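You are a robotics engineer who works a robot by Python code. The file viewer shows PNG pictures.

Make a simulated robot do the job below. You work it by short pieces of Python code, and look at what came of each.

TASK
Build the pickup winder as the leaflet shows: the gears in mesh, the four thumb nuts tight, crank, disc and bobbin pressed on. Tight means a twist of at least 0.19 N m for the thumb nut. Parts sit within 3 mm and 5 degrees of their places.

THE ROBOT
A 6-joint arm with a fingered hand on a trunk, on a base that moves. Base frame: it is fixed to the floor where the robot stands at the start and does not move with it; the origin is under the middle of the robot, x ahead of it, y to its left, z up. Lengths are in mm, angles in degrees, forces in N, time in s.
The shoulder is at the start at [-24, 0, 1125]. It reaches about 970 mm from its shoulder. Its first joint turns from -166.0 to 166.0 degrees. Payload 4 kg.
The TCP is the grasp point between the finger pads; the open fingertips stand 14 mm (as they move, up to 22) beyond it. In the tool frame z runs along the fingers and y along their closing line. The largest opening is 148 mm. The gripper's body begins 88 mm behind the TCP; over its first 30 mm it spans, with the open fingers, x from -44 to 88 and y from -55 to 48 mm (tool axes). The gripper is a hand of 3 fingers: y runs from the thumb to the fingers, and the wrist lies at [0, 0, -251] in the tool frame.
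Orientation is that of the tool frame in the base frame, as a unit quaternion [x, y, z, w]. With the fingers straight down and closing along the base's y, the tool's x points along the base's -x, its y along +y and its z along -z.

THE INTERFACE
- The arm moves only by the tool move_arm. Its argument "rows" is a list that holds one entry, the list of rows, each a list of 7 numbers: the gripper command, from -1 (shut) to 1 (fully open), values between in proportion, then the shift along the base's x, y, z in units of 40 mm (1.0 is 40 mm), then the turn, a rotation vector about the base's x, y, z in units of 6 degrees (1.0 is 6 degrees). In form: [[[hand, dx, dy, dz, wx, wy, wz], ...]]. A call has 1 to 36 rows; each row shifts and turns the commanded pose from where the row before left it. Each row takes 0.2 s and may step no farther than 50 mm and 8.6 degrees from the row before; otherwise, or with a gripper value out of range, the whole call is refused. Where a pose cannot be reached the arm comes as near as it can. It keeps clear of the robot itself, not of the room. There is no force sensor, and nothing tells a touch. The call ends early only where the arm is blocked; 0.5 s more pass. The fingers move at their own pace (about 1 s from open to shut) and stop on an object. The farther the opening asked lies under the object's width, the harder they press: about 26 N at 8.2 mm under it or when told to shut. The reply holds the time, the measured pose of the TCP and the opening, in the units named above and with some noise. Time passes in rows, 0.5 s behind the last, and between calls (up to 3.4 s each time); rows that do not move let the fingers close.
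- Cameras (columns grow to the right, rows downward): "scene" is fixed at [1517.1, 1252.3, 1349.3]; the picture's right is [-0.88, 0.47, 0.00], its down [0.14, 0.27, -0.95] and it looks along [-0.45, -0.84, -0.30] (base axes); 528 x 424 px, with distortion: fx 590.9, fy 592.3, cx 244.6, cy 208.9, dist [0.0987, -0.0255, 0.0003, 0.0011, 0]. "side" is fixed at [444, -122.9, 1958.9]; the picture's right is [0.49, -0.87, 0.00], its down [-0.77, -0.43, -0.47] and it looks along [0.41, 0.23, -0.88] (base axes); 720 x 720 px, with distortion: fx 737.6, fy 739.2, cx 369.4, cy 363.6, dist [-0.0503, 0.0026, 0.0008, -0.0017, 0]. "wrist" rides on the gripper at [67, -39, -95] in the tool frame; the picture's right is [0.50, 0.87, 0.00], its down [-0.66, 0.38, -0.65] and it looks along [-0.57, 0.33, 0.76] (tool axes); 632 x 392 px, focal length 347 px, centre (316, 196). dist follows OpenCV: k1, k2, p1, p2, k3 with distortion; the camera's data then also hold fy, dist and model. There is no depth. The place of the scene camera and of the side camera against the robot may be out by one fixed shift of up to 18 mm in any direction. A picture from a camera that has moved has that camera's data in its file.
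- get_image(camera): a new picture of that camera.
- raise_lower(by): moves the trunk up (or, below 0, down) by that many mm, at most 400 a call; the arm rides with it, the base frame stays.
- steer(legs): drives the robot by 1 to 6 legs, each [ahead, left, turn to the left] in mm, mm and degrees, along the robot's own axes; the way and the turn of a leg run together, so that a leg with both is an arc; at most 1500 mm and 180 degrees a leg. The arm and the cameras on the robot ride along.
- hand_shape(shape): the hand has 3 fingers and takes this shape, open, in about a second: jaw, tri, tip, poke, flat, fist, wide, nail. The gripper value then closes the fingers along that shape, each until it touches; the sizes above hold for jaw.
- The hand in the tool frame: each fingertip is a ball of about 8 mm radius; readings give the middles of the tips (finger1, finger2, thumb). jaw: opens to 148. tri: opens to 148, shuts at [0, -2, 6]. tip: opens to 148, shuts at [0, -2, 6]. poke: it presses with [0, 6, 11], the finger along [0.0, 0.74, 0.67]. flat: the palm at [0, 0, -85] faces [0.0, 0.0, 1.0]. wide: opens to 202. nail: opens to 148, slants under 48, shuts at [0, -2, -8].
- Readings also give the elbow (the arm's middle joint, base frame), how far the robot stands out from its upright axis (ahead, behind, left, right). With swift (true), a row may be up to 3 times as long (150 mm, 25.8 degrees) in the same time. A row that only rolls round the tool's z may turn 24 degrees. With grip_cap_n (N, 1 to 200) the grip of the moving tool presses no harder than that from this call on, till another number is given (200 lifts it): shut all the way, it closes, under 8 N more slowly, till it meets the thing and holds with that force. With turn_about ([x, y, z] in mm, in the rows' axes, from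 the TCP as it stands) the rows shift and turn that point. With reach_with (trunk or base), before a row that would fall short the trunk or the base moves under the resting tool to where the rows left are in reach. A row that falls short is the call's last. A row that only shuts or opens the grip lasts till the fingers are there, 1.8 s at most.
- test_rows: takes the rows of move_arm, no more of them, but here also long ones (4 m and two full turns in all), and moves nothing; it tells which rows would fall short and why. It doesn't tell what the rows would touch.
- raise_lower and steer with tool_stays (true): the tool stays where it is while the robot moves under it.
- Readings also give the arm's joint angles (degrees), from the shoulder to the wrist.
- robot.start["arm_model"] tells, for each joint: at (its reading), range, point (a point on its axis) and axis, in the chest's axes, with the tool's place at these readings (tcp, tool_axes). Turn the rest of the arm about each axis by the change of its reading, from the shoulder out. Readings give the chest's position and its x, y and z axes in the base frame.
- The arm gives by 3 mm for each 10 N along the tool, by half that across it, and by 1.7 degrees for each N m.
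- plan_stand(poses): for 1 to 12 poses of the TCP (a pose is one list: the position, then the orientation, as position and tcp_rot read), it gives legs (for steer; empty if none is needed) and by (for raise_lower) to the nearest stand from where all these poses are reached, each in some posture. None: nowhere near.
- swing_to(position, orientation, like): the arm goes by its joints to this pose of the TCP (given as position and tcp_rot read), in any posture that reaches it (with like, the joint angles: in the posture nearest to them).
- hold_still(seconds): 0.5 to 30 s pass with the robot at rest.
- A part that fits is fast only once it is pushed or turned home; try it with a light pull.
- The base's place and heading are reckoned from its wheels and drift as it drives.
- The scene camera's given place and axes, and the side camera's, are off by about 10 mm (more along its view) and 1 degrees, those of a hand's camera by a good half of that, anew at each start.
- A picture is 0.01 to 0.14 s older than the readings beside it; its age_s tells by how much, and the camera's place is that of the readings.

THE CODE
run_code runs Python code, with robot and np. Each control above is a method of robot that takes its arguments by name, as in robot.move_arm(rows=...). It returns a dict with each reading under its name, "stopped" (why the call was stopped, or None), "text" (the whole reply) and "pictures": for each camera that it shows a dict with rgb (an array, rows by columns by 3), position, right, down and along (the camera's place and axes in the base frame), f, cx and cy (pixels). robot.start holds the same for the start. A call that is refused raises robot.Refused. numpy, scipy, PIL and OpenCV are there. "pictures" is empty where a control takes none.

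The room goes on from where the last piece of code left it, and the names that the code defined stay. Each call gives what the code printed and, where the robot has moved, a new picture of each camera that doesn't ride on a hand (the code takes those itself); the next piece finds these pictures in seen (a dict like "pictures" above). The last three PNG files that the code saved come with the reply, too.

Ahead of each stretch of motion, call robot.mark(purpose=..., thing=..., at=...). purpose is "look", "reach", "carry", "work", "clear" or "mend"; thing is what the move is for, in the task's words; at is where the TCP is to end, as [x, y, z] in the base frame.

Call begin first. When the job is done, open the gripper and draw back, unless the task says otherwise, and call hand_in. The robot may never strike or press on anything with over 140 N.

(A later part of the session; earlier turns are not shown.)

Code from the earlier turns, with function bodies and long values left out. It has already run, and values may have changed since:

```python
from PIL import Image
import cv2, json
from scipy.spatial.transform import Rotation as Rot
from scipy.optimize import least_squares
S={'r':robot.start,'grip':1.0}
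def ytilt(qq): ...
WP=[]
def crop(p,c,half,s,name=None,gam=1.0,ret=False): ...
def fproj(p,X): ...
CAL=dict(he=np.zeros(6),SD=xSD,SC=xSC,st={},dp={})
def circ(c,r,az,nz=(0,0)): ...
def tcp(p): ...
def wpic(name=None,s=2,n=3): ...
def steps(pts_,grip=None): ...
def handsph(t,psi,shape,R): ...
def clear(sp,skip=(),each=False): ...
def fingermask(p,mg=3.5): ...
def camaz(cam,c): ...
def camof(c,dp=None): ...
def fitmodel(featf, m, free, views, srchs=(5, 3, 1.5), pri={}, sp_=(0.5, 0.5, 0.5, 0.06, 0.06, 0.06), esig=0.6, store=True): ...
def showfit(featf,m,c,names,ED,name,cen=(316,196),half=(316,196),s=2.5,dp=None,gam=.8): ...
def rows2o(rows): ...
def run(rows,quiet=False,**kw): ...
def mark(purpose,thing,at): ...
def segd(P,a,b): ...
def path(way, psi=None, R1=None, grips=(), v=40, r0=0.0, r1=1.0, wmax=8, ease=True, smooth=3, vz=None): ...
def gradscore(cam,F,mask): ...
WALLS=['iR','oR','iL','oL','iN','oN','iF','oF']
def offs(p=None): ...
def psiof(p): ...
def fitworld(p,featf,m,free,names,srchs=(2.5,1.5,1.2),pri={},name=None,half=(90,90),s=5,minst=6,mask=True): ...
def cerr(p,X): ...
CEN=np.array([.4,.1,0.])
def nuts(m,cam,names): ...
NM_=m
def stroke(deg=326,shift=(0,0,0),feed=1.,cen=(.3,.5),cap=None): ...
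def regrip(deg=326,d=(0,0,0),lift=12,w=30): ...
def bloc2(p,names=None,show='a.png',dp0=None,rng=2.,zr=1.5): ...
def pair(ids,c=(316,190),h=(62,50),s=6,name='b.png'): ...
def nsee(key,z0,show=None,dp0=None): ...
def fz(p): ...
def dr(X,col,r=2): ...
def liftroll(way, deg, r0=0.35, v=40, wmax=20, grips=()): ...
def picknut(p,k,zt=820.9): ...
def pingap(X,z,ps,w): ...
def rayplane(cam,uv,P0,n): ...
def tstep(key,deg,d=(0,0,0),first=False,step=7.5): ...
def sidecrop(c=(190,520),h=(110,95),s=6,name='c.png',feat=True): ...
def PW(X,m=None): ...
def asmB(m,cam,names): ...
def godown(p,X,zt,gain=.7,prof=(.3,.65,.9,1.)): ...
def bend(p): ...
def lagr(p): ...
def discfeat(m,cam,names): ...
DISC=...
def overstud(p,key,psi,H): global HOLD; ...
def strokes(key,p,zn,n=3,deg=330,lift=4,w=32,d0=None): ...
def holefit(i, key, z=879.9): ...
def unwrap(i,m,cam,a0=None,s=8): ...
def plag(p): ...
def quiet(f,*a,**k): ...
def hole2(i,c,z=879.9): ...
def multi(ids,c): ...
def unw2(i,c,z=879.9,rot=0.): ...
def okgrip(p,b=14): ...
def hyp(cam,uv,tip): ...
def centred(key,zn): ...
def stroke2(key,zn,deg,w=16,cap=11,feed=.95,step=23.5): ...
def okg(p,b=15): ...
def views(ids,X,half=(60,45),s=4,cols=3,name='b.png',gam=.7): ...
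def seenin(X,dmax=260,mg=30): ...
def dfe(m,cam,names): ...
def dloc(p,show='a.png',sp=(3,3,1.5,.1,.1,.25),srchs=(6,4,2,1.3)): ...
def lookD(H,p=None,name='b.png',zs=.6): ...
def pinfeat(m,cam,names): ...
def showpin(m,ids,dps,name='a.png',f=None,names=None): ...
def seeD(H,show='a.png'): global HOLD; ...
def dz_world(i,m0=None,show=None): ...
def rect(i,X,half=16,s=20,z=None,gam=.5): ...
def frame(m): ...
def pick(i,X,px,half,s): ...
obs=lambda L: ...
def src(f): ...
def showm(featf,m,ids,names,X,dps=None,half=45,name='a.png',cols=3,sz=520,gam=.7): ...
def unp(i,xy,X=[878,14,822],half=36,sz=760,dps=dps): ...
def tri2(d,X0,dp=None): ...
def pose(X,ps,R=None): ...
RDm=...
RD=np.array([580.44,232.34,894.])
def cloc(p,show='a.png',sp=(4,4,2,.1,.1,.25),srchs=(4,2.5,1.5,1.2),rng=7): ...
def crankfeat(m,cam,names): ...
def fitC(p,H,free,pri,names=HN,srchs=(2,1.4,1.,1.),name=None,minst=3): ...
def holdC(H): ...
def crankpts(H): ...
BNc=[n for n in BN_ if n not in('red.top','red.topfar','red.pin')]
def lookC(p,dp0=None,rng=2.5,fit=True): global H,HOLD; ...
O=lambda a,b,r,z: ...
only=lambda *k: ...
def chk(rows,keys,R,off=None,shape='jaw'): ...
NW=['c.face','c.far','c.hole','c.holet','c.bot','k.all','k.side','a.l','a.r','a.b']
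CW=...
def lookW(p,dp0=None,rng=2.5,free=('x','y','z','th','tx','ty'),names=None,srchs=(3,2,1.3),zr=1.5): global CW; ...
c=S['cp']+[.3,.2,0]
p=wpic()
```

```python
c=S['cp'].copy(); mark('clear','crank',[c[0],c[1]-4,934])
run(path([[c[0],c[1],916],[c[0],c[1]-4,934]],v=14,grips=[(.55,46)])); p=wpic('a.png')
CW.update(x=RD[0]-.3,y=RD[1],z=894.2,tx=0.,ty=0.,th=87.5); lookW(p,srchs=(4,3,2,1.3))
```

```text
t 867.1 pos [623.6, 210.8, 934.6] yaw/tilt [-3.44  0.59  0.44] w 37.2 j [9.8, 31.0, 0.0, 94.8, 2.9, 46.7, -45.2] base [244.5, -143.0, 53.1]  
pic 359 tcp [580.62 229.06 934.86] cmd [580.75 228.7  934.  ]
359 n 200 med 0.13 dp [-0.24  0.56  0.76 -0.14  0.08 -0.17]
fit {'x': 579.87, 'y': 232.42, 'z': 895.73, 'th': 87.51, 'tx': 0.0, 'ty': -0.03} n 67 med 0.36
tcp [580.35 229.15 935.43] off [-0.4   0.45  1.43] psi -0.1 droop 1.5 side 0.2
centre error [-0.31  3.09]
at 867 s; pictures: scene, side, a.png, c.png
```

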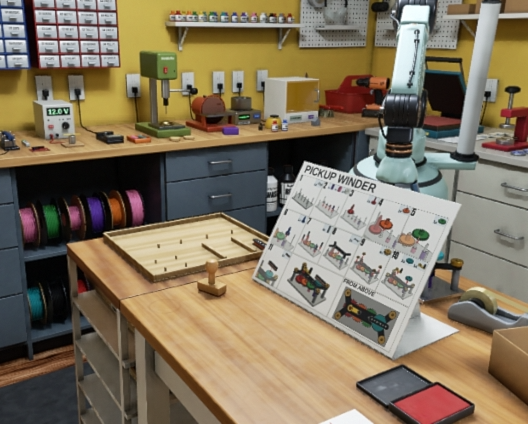

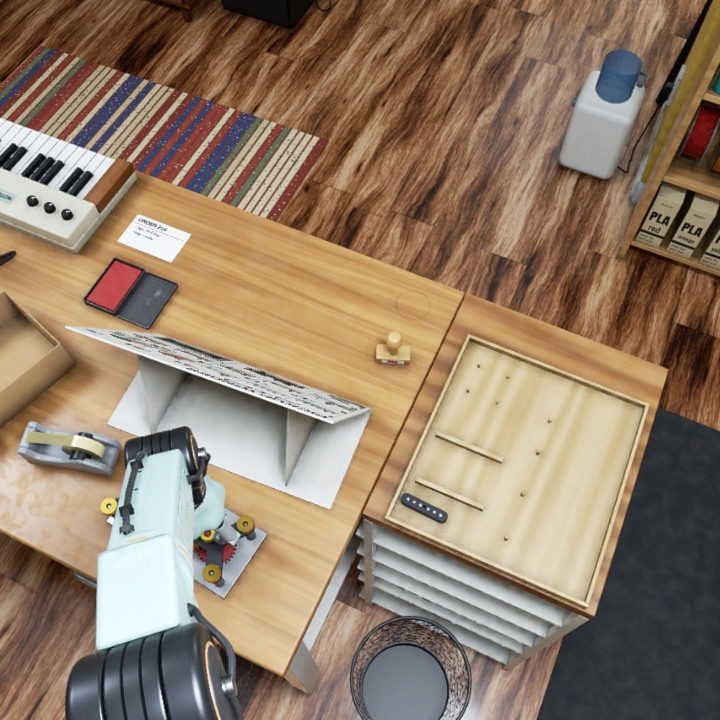

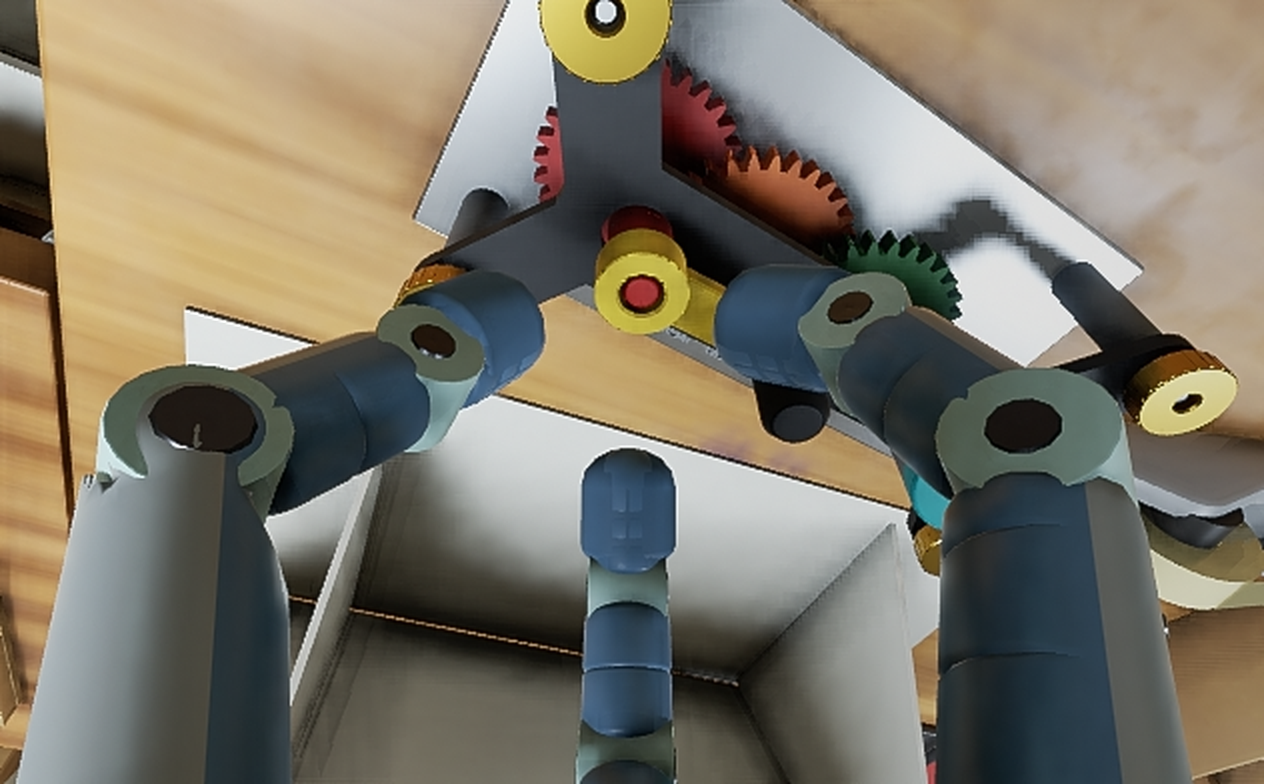

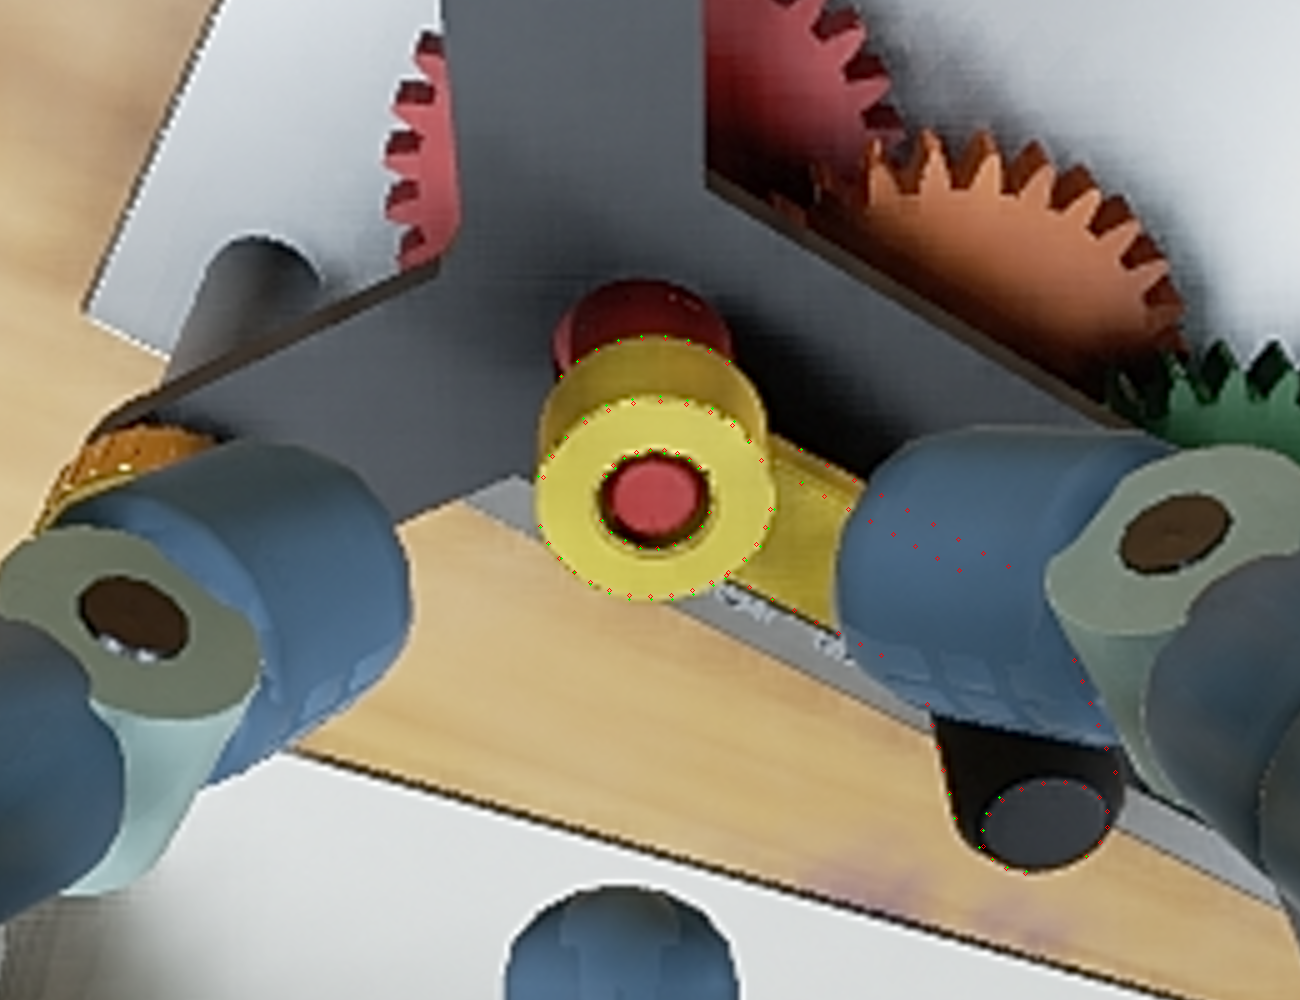

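```python
Pm=fitworld(p,pinfeat,dict(RDm,ch=1.2),['x','y','ch'],['p.top'],srchs=(2,1.3,1),pri=dict(x=1,y=1,ch=.5),minst=4)
C2=fitworld(p,crankfeat,dict(CW,x=Pm['x'],y=Pm['y']),['z','th','tx','ty'],NW,srchs=(2,1.3,1),pri=dict(z=2,tx=.05,ty=.05))
C3=fitworld(p,crankfeat,dict(CW,x=Pm['x'],y=Pm['y']),['z'],['c.face','c.far','c.hole','c.holet'],srchs=(2,1.3,1),pri=dict(z=2))
im,M=crop(p,fproj(camof(p['id']),RD),(32,32),15,gam=.8,ret=True); im=im.copy(); cam=camof(p['id'])
for F,col in((pinfeat(Pm,cam,['p.top']),(0,255,255)),(crankfeat(C2,cam,['c.face','c.far','c.hole','c.holet','c.bot']),(0,0,255))):
    for X,_ in F.values():
        for a in fproj(cam,X)@M[:,:2].T+M[:,2]: cv2.circle(im,(int(round(a[0])),int(round(a[1]))),3,col,-1)
Image.fromarray(im).save('a.png'); print(cam['position']-RD)
```

```text
fit {'x': 580.36, 'y': 232.77, 'ch': 1.08} n 15 med 0.13
fit {'z': 894.95, 'th': 87.82, 'tx': 0.0, 'ty': -0.02} n 56 med 0.32
fit {'z': 895.11} n 34 med 0.26
[-72.98 -44.49 137.11]
at 867 s; pictures: a.png
```

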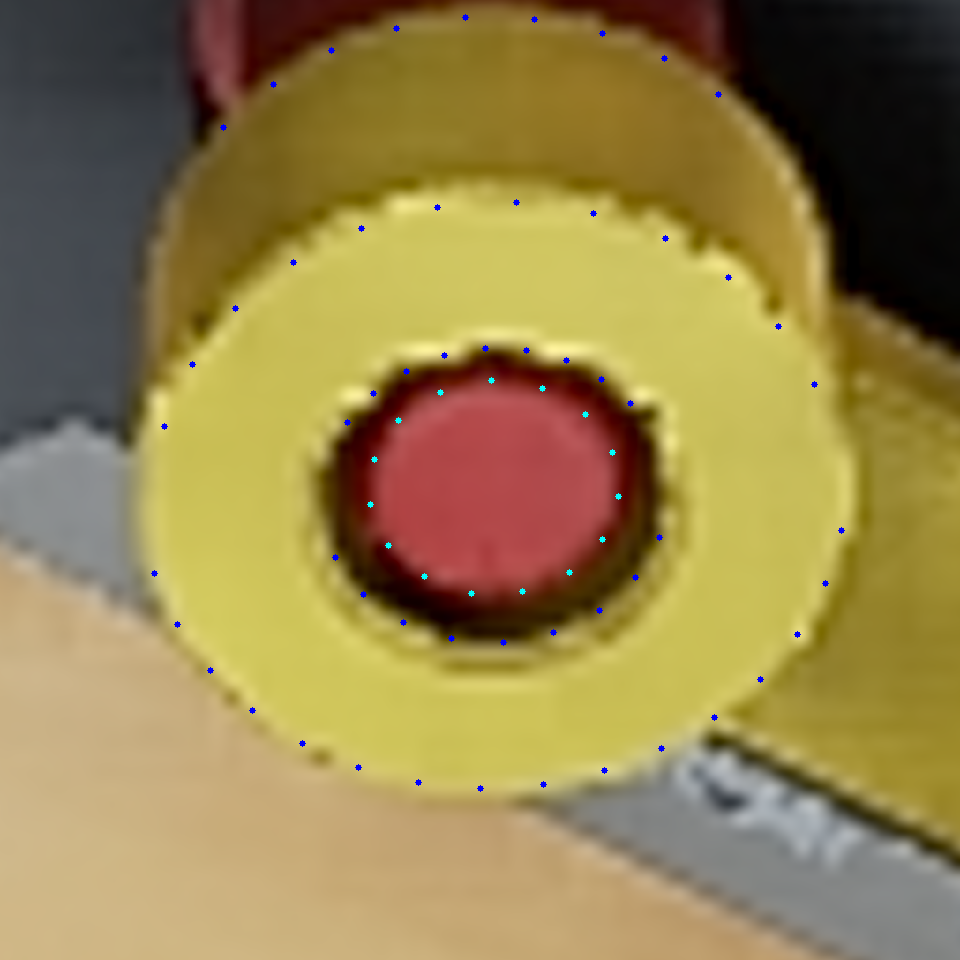

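```python
print({k:round(float(v),2) for k,v in DISC.items()}); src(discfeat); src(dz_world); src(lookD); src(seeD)
for i in range(326,342):
    q_=WP[i]; print(i,q_['r']['time_s'],tcp(q_)[0].round(2),q_['r']['position'][2],q_['r']['width'])
```

```text
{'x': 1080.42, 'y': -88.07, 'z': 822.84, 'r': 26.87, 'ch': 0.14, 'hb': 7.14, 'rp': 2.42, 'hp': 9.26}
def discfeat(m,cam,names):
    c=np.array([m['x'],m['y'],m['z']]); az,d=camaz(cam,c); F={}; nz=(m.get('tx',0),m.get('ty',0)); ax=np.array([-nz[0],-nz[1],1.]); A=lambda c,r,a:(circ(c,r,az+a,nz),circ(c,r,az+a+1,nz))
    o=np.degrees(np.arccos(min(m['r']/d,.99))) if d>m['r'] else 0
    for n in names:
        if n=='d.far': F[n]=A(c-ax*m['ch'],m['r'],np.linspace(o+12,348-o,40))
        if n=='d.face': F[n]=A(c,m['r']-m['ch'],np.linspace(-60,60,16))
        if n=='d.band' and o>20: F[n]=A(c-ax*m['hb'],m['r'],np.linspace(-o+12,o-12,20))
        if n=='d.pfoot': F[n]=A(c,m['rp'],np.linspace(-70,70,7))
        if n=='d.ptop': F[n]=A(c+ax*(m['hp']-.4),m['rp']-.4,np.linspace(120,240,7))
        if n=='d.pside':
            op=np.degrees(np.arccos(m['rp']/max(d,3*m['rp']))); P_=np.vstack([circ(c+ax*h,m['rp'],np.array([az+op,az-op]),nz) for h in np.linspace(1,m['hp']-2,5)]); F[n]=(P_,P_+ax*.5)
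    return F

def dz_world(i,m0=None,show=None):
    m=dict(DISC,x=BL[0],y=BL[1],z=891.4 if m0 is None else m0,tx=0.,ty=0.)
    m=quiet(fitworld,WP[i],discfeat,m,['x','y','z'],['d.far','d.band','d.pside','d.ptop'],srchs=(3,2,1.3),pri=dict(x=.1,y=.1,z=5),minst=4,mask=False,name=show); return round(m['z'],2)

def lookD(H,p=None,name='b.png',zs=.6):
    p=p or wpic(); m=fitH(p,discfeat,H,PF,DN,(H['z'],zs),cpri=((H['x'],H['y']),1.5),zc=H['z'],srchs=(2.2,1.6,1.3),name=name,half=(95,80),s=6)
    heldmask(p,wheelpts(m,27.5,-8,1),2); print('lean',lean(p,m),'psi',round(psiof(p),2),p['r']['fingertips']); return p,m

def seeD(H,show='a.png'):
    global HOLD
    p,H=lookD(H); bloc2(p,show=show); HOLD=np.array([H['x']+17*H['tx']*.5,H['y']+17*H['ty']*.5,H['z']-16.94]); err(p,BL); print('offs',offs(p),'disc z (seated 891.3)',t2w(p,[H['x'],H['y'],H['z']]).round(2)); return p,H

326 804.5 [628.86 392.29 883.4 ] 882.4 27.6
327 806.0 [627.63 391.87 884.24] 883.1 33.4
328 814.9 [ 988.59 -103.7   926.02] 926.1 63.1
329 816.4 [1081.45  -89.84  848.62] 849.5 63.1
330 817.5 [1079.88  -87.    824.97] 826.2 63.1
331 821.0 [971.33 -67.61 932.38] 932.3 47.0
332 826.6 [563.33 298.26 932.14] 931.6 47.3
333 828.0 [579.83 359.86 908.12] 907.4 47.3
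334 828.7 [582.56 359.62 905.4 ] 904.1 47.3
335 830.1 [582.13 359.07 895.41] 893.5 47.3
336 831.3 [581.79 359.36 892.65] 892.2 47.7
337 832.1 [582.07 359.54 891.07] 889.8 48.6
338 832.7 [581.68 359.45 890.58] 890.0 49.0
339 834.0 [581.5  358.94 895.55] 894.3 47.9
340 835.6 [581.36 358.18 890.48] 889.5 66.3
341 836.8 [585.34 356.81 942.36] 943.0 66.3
at 867 s; pictures: none, as the robot has not moved
```

```python
for i,z0 in((335,896),(336,893.3),(337,892),(338,891.6),(339,895),(340,891.6),(341,891.6),(342,891.6)):
    try: print(i,dz_world(i,z0))
    except Exception as e: print(i,e)
ims=[]
for i in (355,356,357,358,359):
    cam=camof(i); X=RD-[0,0,13]; k=140/np.linalg.norm(X-cam['position']); im,M=crop(WP[i],fproj(cam,X),(32*k,45*k),5/k,gam=.7,ret=True); im=im.copy(); az=camaz(cam,RD)[0]
    for z,r,col in((883.07,11.3,(0,255,255)),(866.9,9.0,(0,255,0))):
        for a in fproj(cam,circ(np.array([RD[0],RD[1],z+(.4 if r>10 else 0)]),r,az+np.linspace(-70,70,11)))@M[:,:2].T+M[:,2]: cv2.circle(im,(int(round(a[0])),int(round(a[1]))),1,col,-1)
    ims.append(cv2.resize(im,(320,450)))
Image.fromarray(np.hstack(ims)).save('a.png')
```

```text
335 893.86
336 891.76
337 891.54
338 891.44
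339 894.22
340 891.93
341 894.33
342 891.9
at 867 s; pictures: a.png
```

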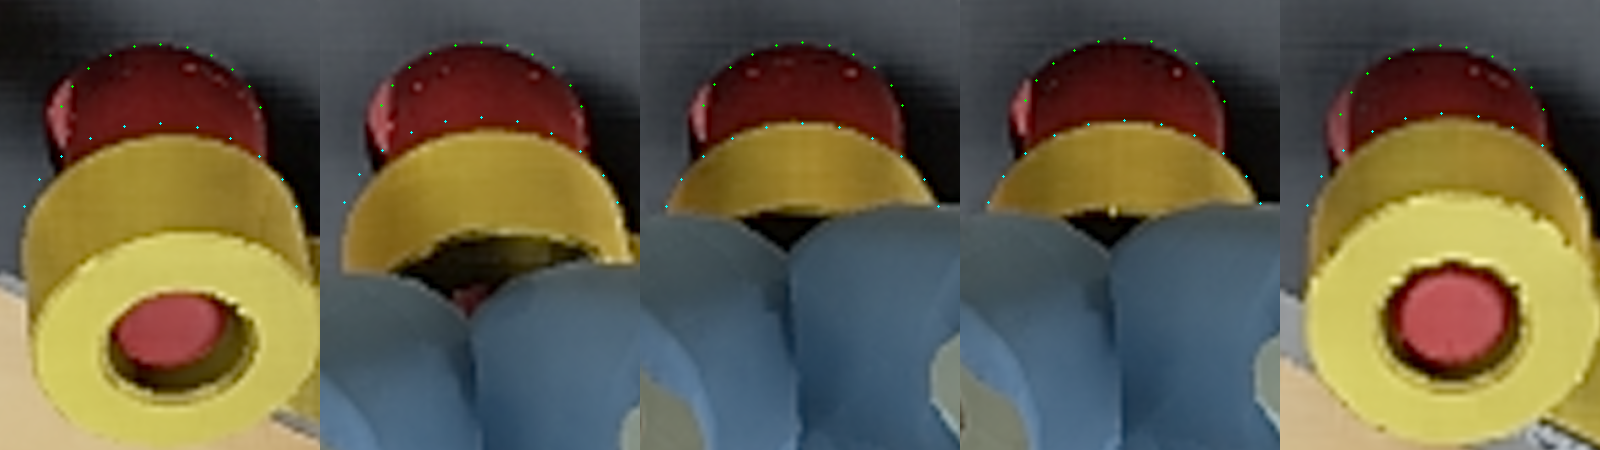

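```python
def stad(m,s,inset=0.):
    # s in 0..1 round the stadium; gives points and outward normals (u along the bobbin)
    a=m['a']; w=m['w']; l=a-w; per=4*l+2*np.pi*w; d=(np.array(s)%1)*per; P=[];N=[]
    for t in d:
        if t<2*l: P.append((-l+t,-w)); N.append((0,-1))
        elif t<2*l+np.pi*w: f=(t-2*l)/w-np.pi/2; N.append((np.cos(f),np.sin(f))); P.append((l+w*np.cos(f),w*np.sin(f)))
        elif t<4*l+np.pi*w: P.append((l-(t-2*l-np.pi*w),w)); N.append((0,1))
        else: f=(t-4*l-np.pi*w)/w+np.pi/2; N.append((np.cos(f),np.sin(f))); P.append((-l+w*np.cos(f),w*np.sin(f)))
    P=np.array(P,float); N=np.array(N,float); return P-N*inset,N
_bsel={}
def bobfeat(m,cam,names):
    # origin: middle of the top face
    c,R=frame(m); L=R.T@(cam['position']-c); W=lambda P:c+np.array(P)@R.T; F={}
    s=np.arange(64)/64.+.004; P,N=stad(m,s); T=np.c_[-N[:,1],N[:,0]]
    key=(tuple(np.round(cam['position']/40)),m.get('key',0))
    if key not in _bsel:
        v=L[:2]-P; _bsel[key]=np.sum(v*N,1)/np.linalg.norm(np.c_[v,np.full(len(v),L[2])],axis=1)
    f=_bsel[key]
    def E(sel,z,ins=0.): Q=np.c_[(P-N*ins)[sel],np.full(sel.sum(),z)]; return W(Q),W(Q+np.c_[T[sel],np.zeros(sel.sum())]*.3)
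    def C(u,r,z,a):
        az=np.arctan2(L[1],L[0]-u); g=lambda t:W(np.c_[u+r*np.cos(az+np.radians(t)),r*np.sin(az+np.radians(t)),np.full(len(t),z)]); return g(a),g(a+2)
    for n in names:
        if n=='o.far': F[n]=E(f<-.03,-m['ce'])
        elif n=='o.face':
            if (f>.2).any(): F[n]=E(f>.2,0,m['ce'])
        elif n=='o.bot':
            if (f>.15).any(): F[n]=E(f>.15,-m['H']+.2)
        elif n=='o.hole': F[n]=C(0,m['rh'],0,np.arange(0,360,30.))
        elif n=='o.dots':
            A=[C(sg*m[k],m['rd'],m['zd'],np.arange(0,360,45.)) for sg in(-1,1) for k in('u1','u2','u3')]; F[n]=(np.vstack([a[0] for a in A]),np.vstack([a[1] for a in A]))
        else: F.update(nuts(NM_,cam,[n]))
    return F
ON=['o.far','o.face','o.bot','o.hole','o.dots']
BO=dict(x=796.,y=-22.,z=819.,th=92.,tx=0.,ty=0.,a=40.,w=10.5,ce=.2,H=13.,rh=2.8,rd=2.4,zd=.3,u1=6.3,u2=16.5,u3=27.)
ids=[104,105,106,113,188,184]
showm(bobfeat,BO,ids,ON,[796,-22,815],half=52,cols=2,sz=760)
```

```text
at 867 s; pictures: a.png
```

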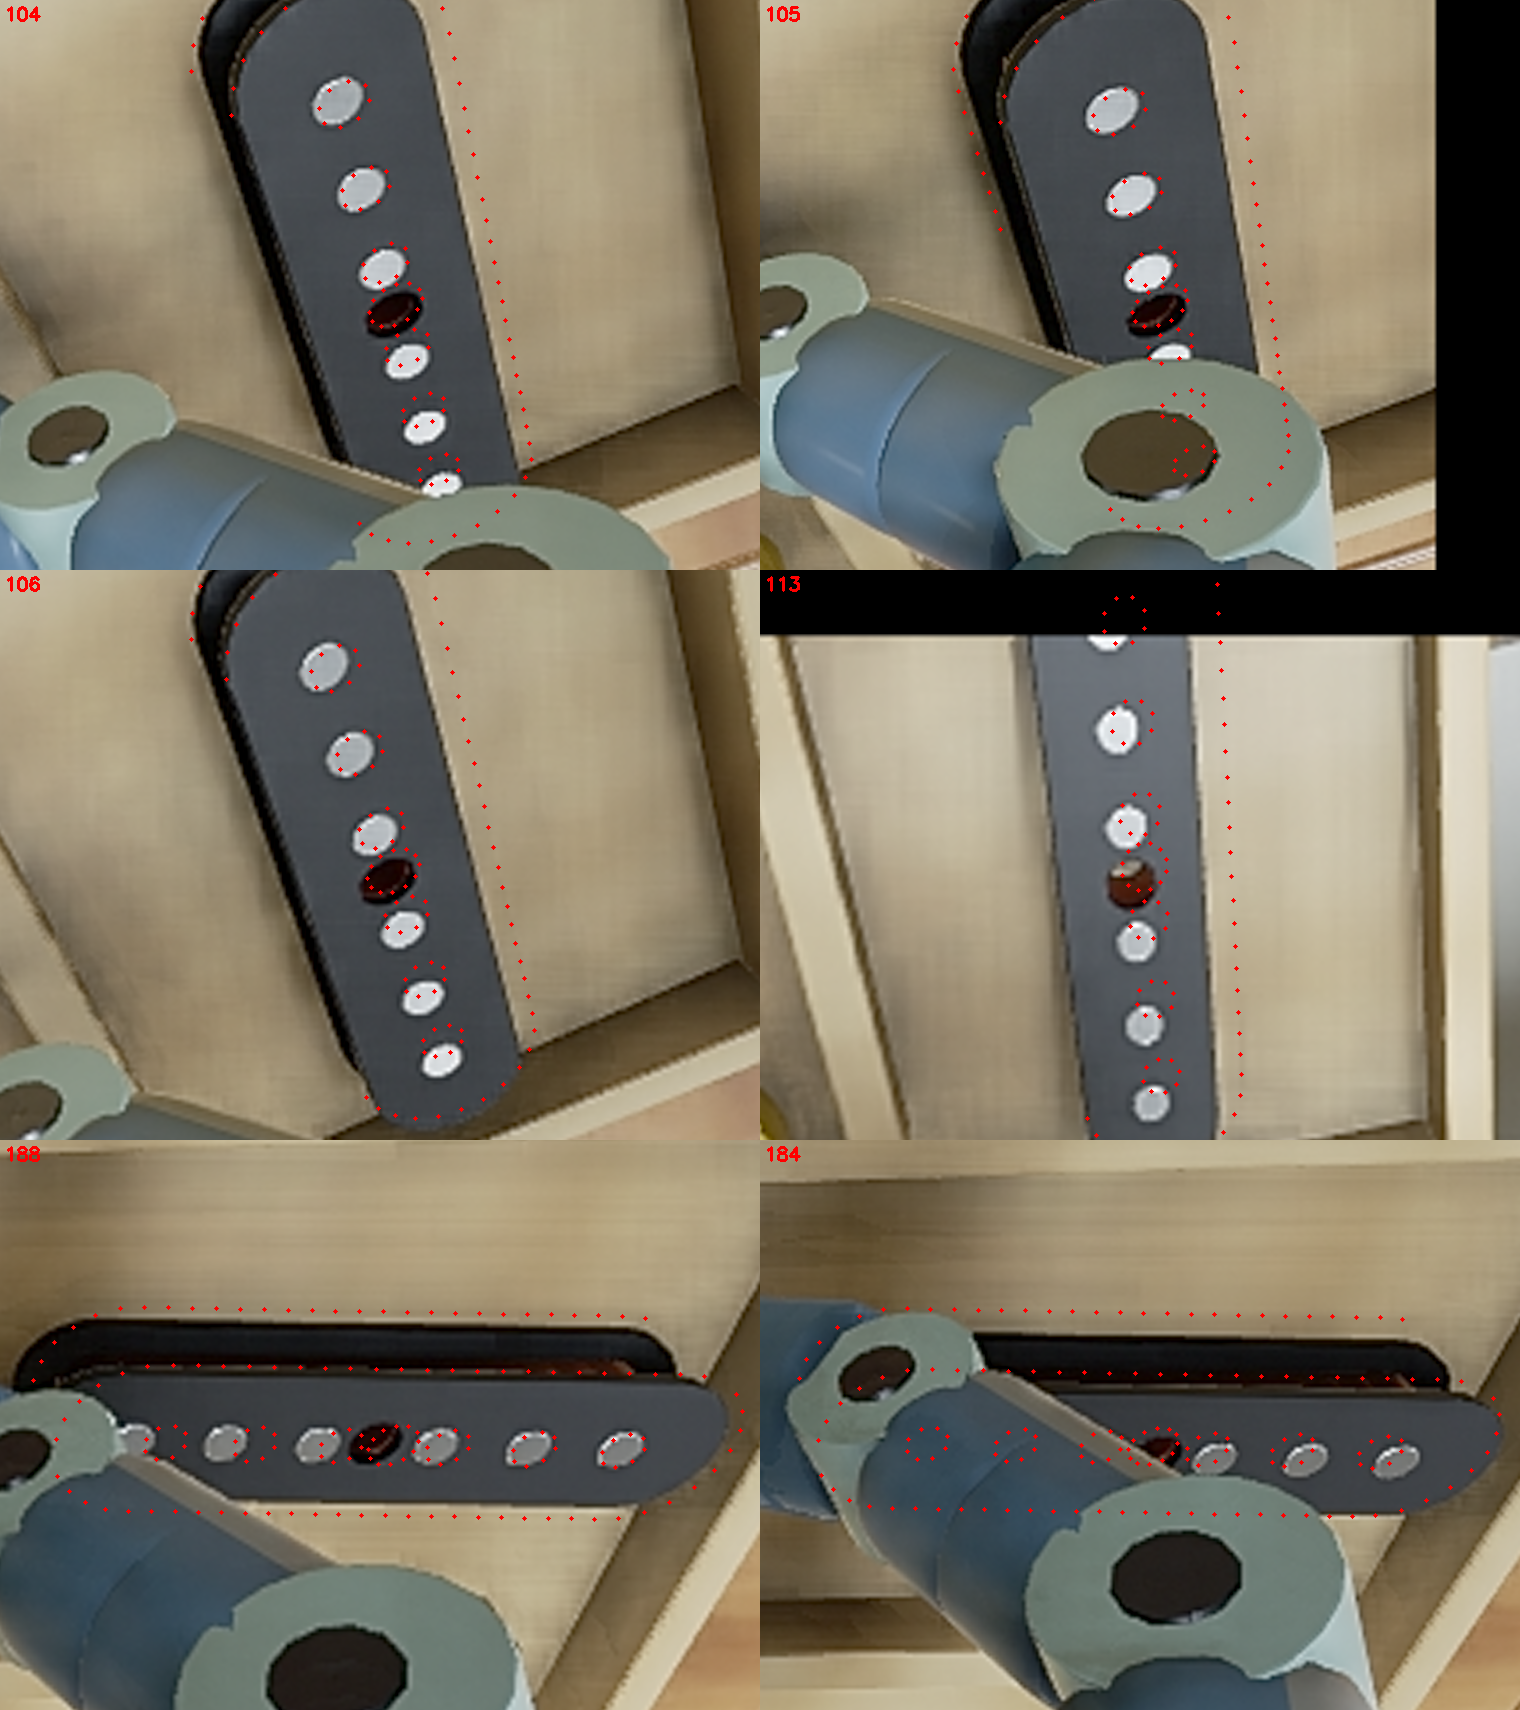

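```python
PK={106:[(324,95),(350,183),(375,264),(388,311),(402,359),(423,427),(441,490)],104:[(338,100),(361,190),(382,268),(394,313),(407,361),(425,427),None],113:[None,(358,160),(366,257),(372,315),(376,371),(384,455),(391,533)],188:[None,(225,303),(317,305),(375,303),(436,307),(528,308),(620,310)],184:[None]*4+[(455,318),(544,320),(636,322)]}
nod={i:None for i in PK}
U={i:[None if v is None else unp(i,v,X=[796,-22,815],half=52,dps=nod) for v in L] for i,L in PK.items()}
def f(x):
    c=x[:3]; e=np.array([np.cos(np.radians(x[3])),np.sin(np.radians(x[3])),0]); us=[-x[6],-x[5],-x[4],0,x[4],x[5],x[6]]; r=[]
    for k,i in enumerate(U):
        d=x[7+3*k:10+3*k]; cam=camof(i,CAL['dp'].get(i,np.zeros(6))+np.r_[d,0,0,0]); r+=[(fproj(cam,c+e*u)-v)/.4 for u,v in zip(us,U[i]) if v is not None]; r.append(d/1.)
    return np.concatenate(r)
s=least_squares(f,np.r_[796,-22,819,92,6.3,16.5,27,np.zeros(15)]); print(s.x.round(2),np.abs(s.fun).mean())
BO.update(x=s.x[0],y=s.x[1],z=s.x[2]-.3,th=s.x[3],u1=s.x[4],u2=s.x[5],u3=s.x[6],w=9.3,a=40.,H=s.x[2]-.3-805.9)
ids=[104,105,106,113,188,184]; vw={i:ON+WALLS for i in ids}
BO,ED,dpb=fitmodel(bobfeat,BO,['x','y','z','th','a','w','H'],vw,srchs=(4,3,2),store=False,sp_=(.8,.8,.6,.05,.05,.08))
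BO,ED,dpb=fitmodel(bobfeat,BO,['x','y','z','th','a','w','H','rh','rd','u1','u2','u3','zd'],vw,srchs=(1.8,1.3),store=False,sp_=(.8,.8,.6,.05,.05,.08),pri=dict(zd=.3))
print({k:round(float(v),2) for k,v in BO.items()}); showm(bobfeat,BO,ids,ON,[796,-22,815],dpb,half=52,cols=2,sz=760,gam=.55)
```

```text
[796.97 -21.42 819.23  92.15   7.02  17.88  28.87   0.09  -0.15  -0.51   0.58  -0.46  -0.27  -0.66  -1.35   0.05   0.55   2.14   0.78  -0.48  -0.18  -0.05] 0.4040613092497572
104 n 153 med 0.15 dp [ 0.94  1.41 -0.32  0.01 -0.02 -0.  ]
105 n 122 med 0.19 dp [ 1.68  1.5   0.02  0.   -0.05  0.02]
106 n 188 med 0.16 dp [ 1.08  0.53 -0.27 -0.01 -0.03 -0.03]
113 n 160 med 0.14 dp [ 0.04 -0.65  0.48 -0.    0.    0.  ]
188 n 196 med 0.24 dp [ 1.51  2.07  0.96  0.02 -0.02  0.08]
184 n 141 med 0.29 dp [ 0.76  2.16  0.72  0.03 -0.01  0.02]
104 n 93 med 0.24 dp [-0.02  0.94  0.16 -0.    0.01 -0.  ]
105 n 84 med 0.22 dp [ 0.15  1.22  0.07  0.01 -0.03  0.05]
106 n 107 med 0.16 dp [ 0.93  0.29 -0.01 -0.   -0.01 -0.01]
113 n 161 med 0.15 dp [-0.06 -0.72  0.52  0.   -0.   -0.01]
188 n 67 med 0.22 dp [ 0.78 -0.27 -0.14 -0.01 -0.01 -0.  ]
184 n 137 med 0.24 dp [ 0.8   2.19  0.62  0.03 -0.01  0.03]
{'x': 797.92, 'y': -20.37, 'z': 818.7, 'th': 92.06, 'tx': 0.0, 'ty': 0.0, 'a': 40.94, 'w': 9.03, 'ce': 0.2, 'H': 12.81, 'rh': 2.88, 'rd': 2.38, 'zd': 0.35, 'u1': 6.98, 'u2': 18.02, 'u3': 28.97}
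at 867 s; pictures: a.png
```

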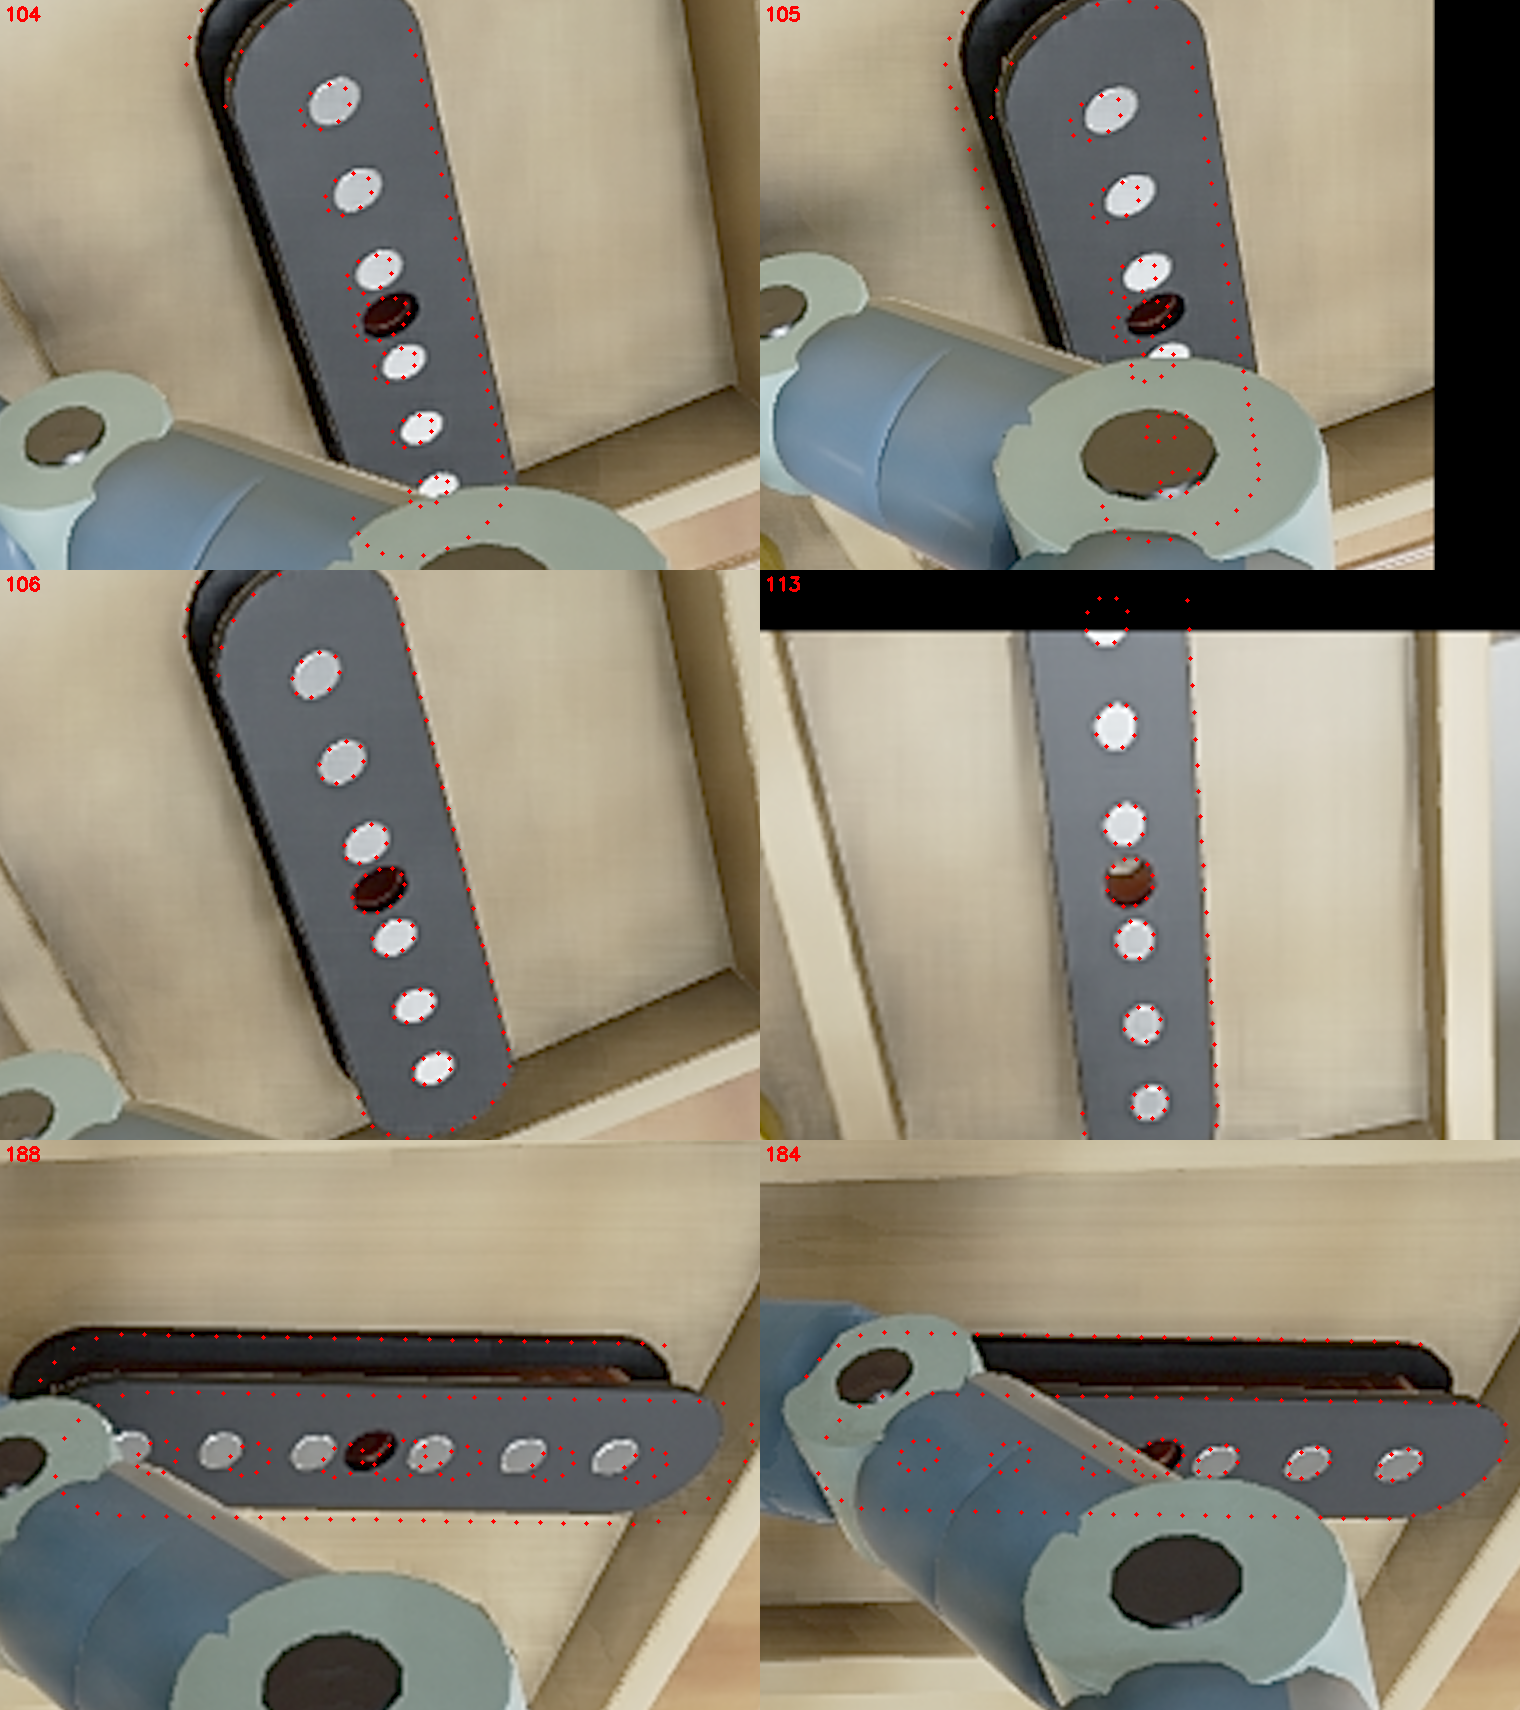

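```python
BO.update(a=41.,w=9.03,H=12.85,z=818.75)
XB=np.array([BO['x'],BO['y'],BO['z']]); psB=BO['th']-180; nB=np.array([np.cos(np.radians(psB+90)),np.sin(np.radians(psB+90)),0]); print(psB,nB)
for w_ in (34,36,38):
    for off_ in (6,7):
        print(w_,off_,[clear(handsph([*(XB+nB*off_)[:2],z],psB,'jaw',w_/2+8),skip=only('wallN','wallL','rib1'),each=True) for z in (822.5,823.5)],'gaps thumb %.1f fingers %.1f'%(w_/2+8-off_-17,(w_/2+8)/2+off_-17))
c=Rot.from_euler('z',psB,degrees=True).apply(CEN); T=np.r_[(XB+nB*6.6-c)[:2],846.]
way=[[606,130,942],[672,-22,925],[T[0]-25,T[1]-3,895],T+[0,0,16],T]
rows=path(way,psi=psB,grips=[(0,36)],v=46,r0=.35,r1=.88); P=S['cp']+np.cumsum(np.array(rows)[:,1:4]*40,0); PS=ytilt(S['cR'].as_quat())[0]+np.cumsum(np.array(rows)[:,6]*6)
Cm=P[:,:2]+105*np.c_[np.cos(np.radians(210+PS)),np.sin(np.radians(210+PS))]
print(len(rows),'leaflet %.0f camera-leaflet %.0f'%(segd(P[:,:2],(765.6,120.5),(705.6,531.3)).min(),min(segd(Cm,(765.6,120.5),(705.6,531.3)).min(),segd(Cm,(765.6,120.5),(900,140)).min()))); print(np.c_[P,PS,Cm].round(0))
print(robot.test_rows(rows=[rows2o(rows)])['text'][:80])
```

```text
-87.94121812015902 [1.   0.04 0.  ]
34 6 [{'rib1': np.float64(3.4), 'wallN': np.float64(4.4), 'wallL': np.float64(8.0)}, {'rib1': np.float64(3.9), 'wallN': np.float64(4.8), 'wallL': np.float64(8.5)}] gaps thumb 2.0 fingers 1.5
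34 7 [{'rib1': np.float64(2.5), 'wallN': np.float64(5.3), 'wallL': np.float64(8.1)}, {'rib1': np.float64(3.0), 'wallN': np.float64(5.7), 'wallL': np.float64(8.6)}] gaps thumb 1.0 fingers 2.5
36 6 [{'rib1': np.float64(2.9), 'wallN': np.float64(3.5), 'wallL': np.float64(7.4)}, {'rib1': np.float64(3.4), 'wallN': np.float64(3.9), 'wallL': np.float64(7.9)}] gaps thumb 3.0 fingers 2.0
36 7 [{'rib1': np.float64(2.1), 'wallN': np.float64(4.4), 'wallL': np.float64(7.5)}, {'rib1': np.float64(2.6), 'wallN': np.float64(4.8), 'wallL': np.float64(8.0)}] gaps thumb 2.0 fingers 3.0
38 6 [{'rib1': np.float64(2.5), 'wallN': np.float64(2.7), 'wallL': np.float64(6.8)}, {'rib1': np.float64(3.0), 'wallN': np.float64(3.1), 'wallL': np.float64(7.3)}] gaps thumb 4.0 fingers 2.5
38 7 [{'rib1': np.float64(1.6), 'wallN': np.float64(3.6), 'wallL': np.float64(6.8)}, {'rib1': np.float64(2.2), 'wallN': np.float64(4.0), 'wallL': np.float64(7.4)}] gaps thumb 3.0 fingers 3.5
21 leaflet 143 camera-leaflet 54
[[584. 216. 935.  -0. 493. 163.]
 [589. 197. 937.  -0. 498. 145.]
 [595. 173. 938.  -0. 504. 121.]
 [604. 145. 939.  -0. 513.  93.]
 [615. 113. 938.  -0. 524.  61.]
 [626.  84. 936.  -2. 534.  35.]
 [633.  68. 935.  -9. 535.  30.]
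 [640.  51. 933. -16. 538.  26.]
 [649.  34. 931. -24. 544.  23.]
 [659.  17. 928. -32. 554.  20.]
 [672.   2. 925. -39. 568.  19.]
 [686. -10. 921. -47. 586.  21.]
 [703. -19. 916. -55. 608.  26.]
 [721. -22. 911. -62. 632.  34.]
 [738. -22. 906. -69. 656.  44.]
 [753. -22. 901. -76. 680.  53.]
 [767. -22. 896. -82. 702.  60.]
 [778. -22. 890. -87. 721.  66.]
 [794. -21. 876. -88. 738.  68.]
 [803. -20. 859. -88. 748.  69.]
 [804. -20. 846. -88. 749.  69.]]
every row is in reach
fingertips at the last pose, as now bent (base frame): [[8
at 867 s; pictures: scene, side
```

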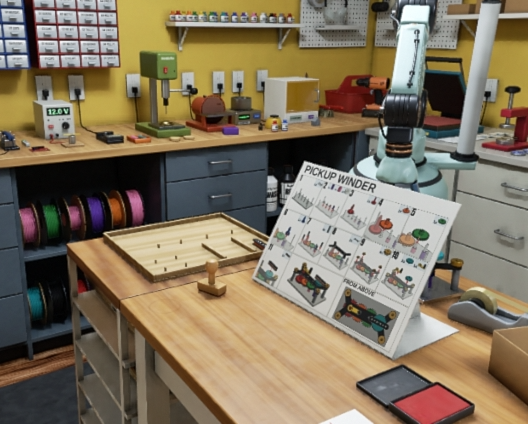

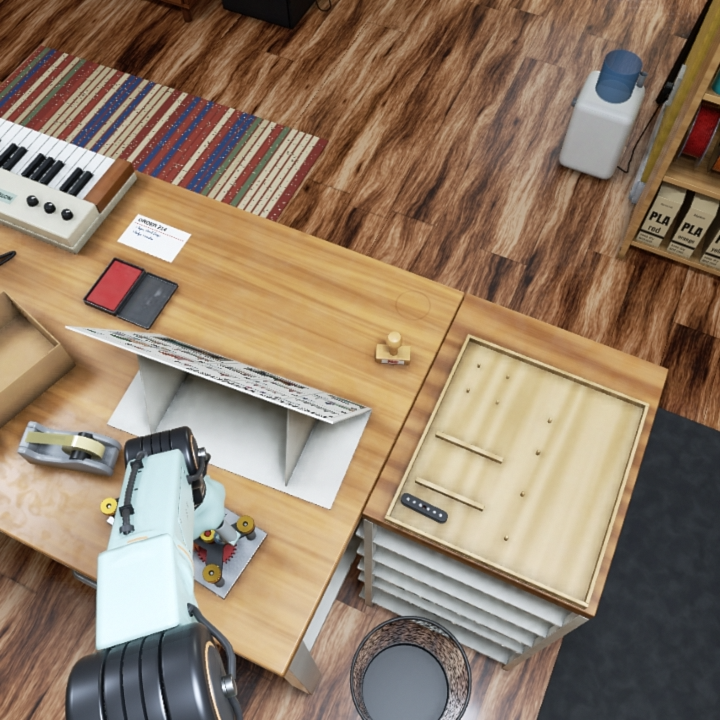

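```python
mark('reach','bobbin',[T[0],T[1],823])
run(rows); p=wpic()
def oloc(p,show='a.png',sp=(4,4,2,.1,.1,.25),srchs=(2.5,1.5,1.2),rng=7):
    nm=ON+WALLS; i=p['id']; B=cv2.GaussianBlur(p['f32'],(0,0),1.); gs=(cv2.Sobel(B,cv2.CV_32F,1,0)/8,cv2.Sobel(B,cv2.CV_32F,0,1)/8); mk=fingermask(p); F=bobfeat(BO,camof(i),nm); best=(-1,)
    for dx in np.arange(-rng,rng+.1,1):
        for dy in np.arange(-rng,rng+.1,1):
            for dz in (-3,-1.5,0,1.5,3):
                d=np.array([dx,dy,dz,0,0,0]); cam=camof(i,d); cam['gs']=gs; s_=gradscore(cam,F,mk)
                if s_>best[0]: best=(s_,d)
    CAL['dp'][i]=best[1]
    _,ED,_=fitmodel(bobfeat,BO,[],{i:nm},srchs=srchs,sp_=sp); showfit(bobfeat,BO,i,nm,ED[i],show,s=2.2); print('tcp',tcp(p)[0],'off',offs(p),'psi',round(psiof(p),2)); cerr(p,XB+nB*6.6)
oloc(p)
```

```text
t 871.7 pos [831.0, -51.5, 844.7] yaw/tilt [-91.13   0.4   -0.41] w 36.7 j [42.7, 49.8, 0.0, 78.1, 7.6, 46.3, 6.6] base [244.5, -143.0, 53.1]  
pic 360 tcp [804.33 -21.05 845.66] cmd [804.4  -19.74 846.  ]
360 n 193 med 0.21 dp [ 0.16  3.67  0.87 -0.    0.   -0.08]
tcp [804.16 -17.45 846.53] off [-0.24  2.29  0.53] psi -87.75
centre error [ 0.24 -2.29]
at 872 s; pictures: scene, side, a.png
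```

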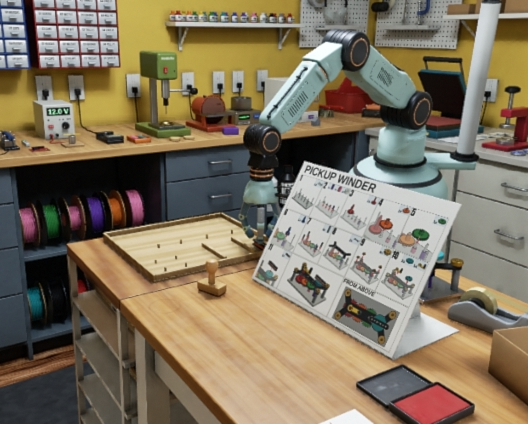

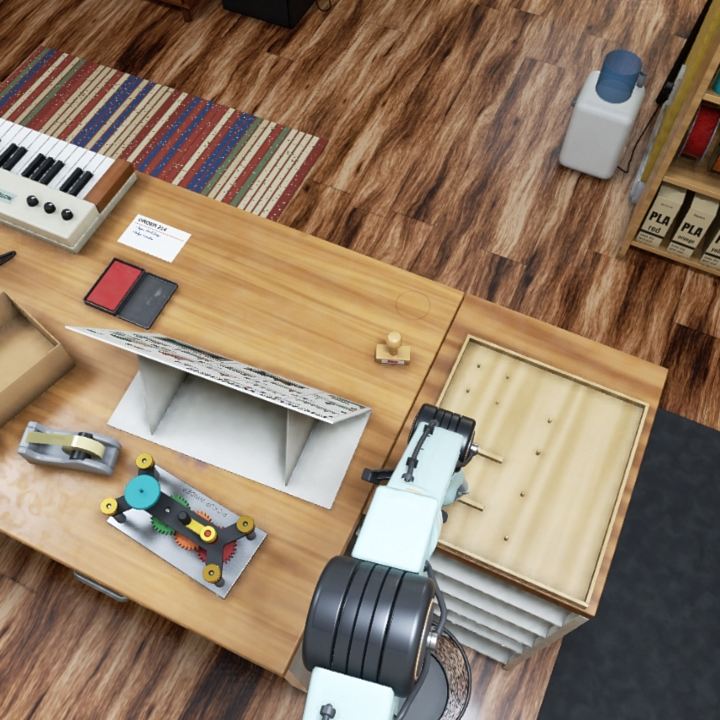

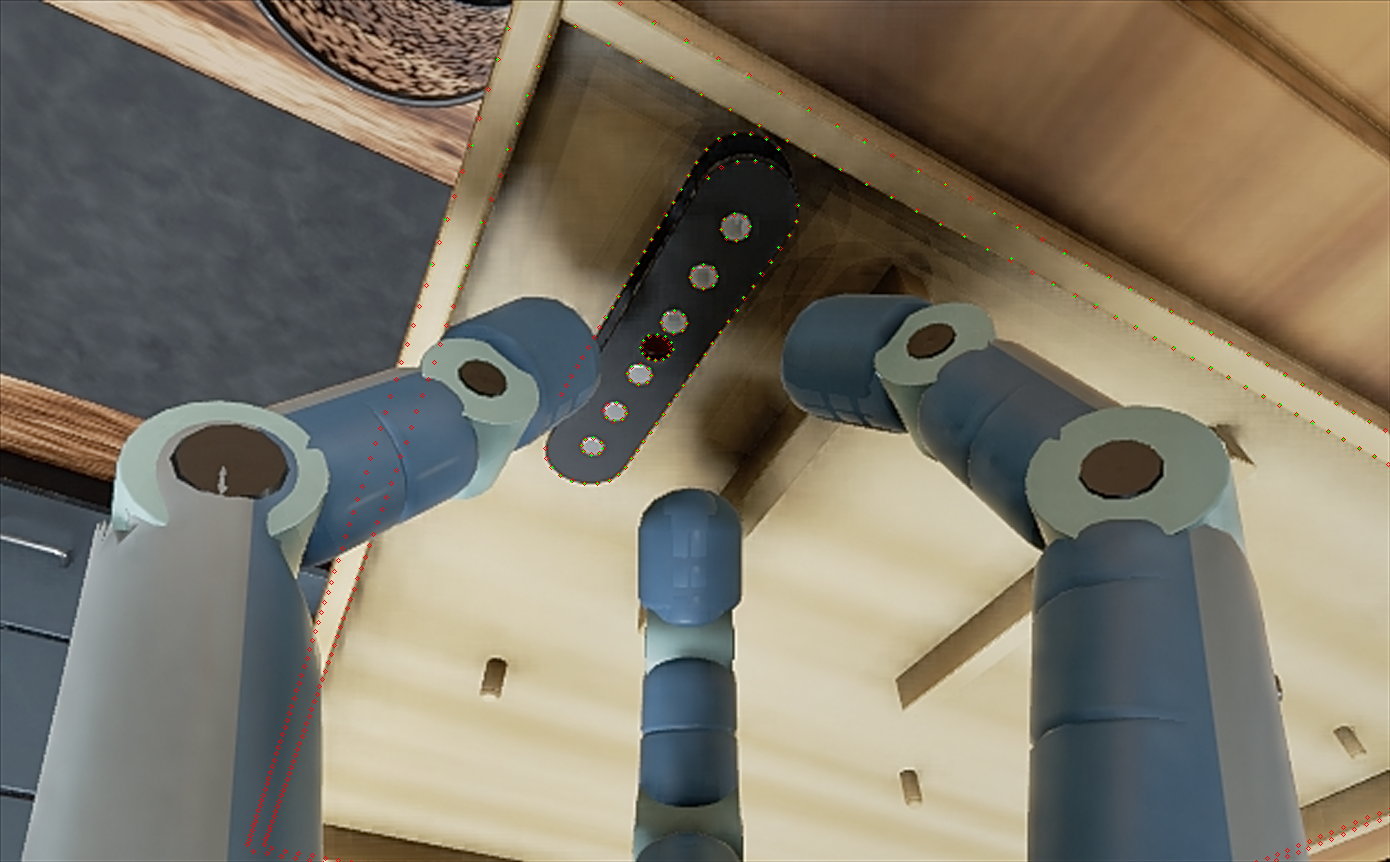

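```python
godown(p,XB+nB*6.6,822.4,gain=.8); p=wpic(); oloc(p,rng=5)
```

```text
t 872.8 pos [831.5, -52.4, 822.1] yaw/tilt [-91.13   0.4   -0.41] w 36.7 j [42.5, 52.2, 0.0, 77.6, 7.8, 44.4, 6.4] base [244.5, -143.0, 53.1]  
pic 361 tcp [804.49 -21.19 822.87] cmd [804.59 -21.57 821.87]
361 n 171 med 0.35 dp [ 0.57  3.72  0.16 -0.03  0.03 -0.08]
tcp [804.68 -17.56 823.05] off [0.09 4.01 1.17] psi -87.78
centre error [-0.29 -2.18]
at 873 s; pictures: scene, side, a.png
```

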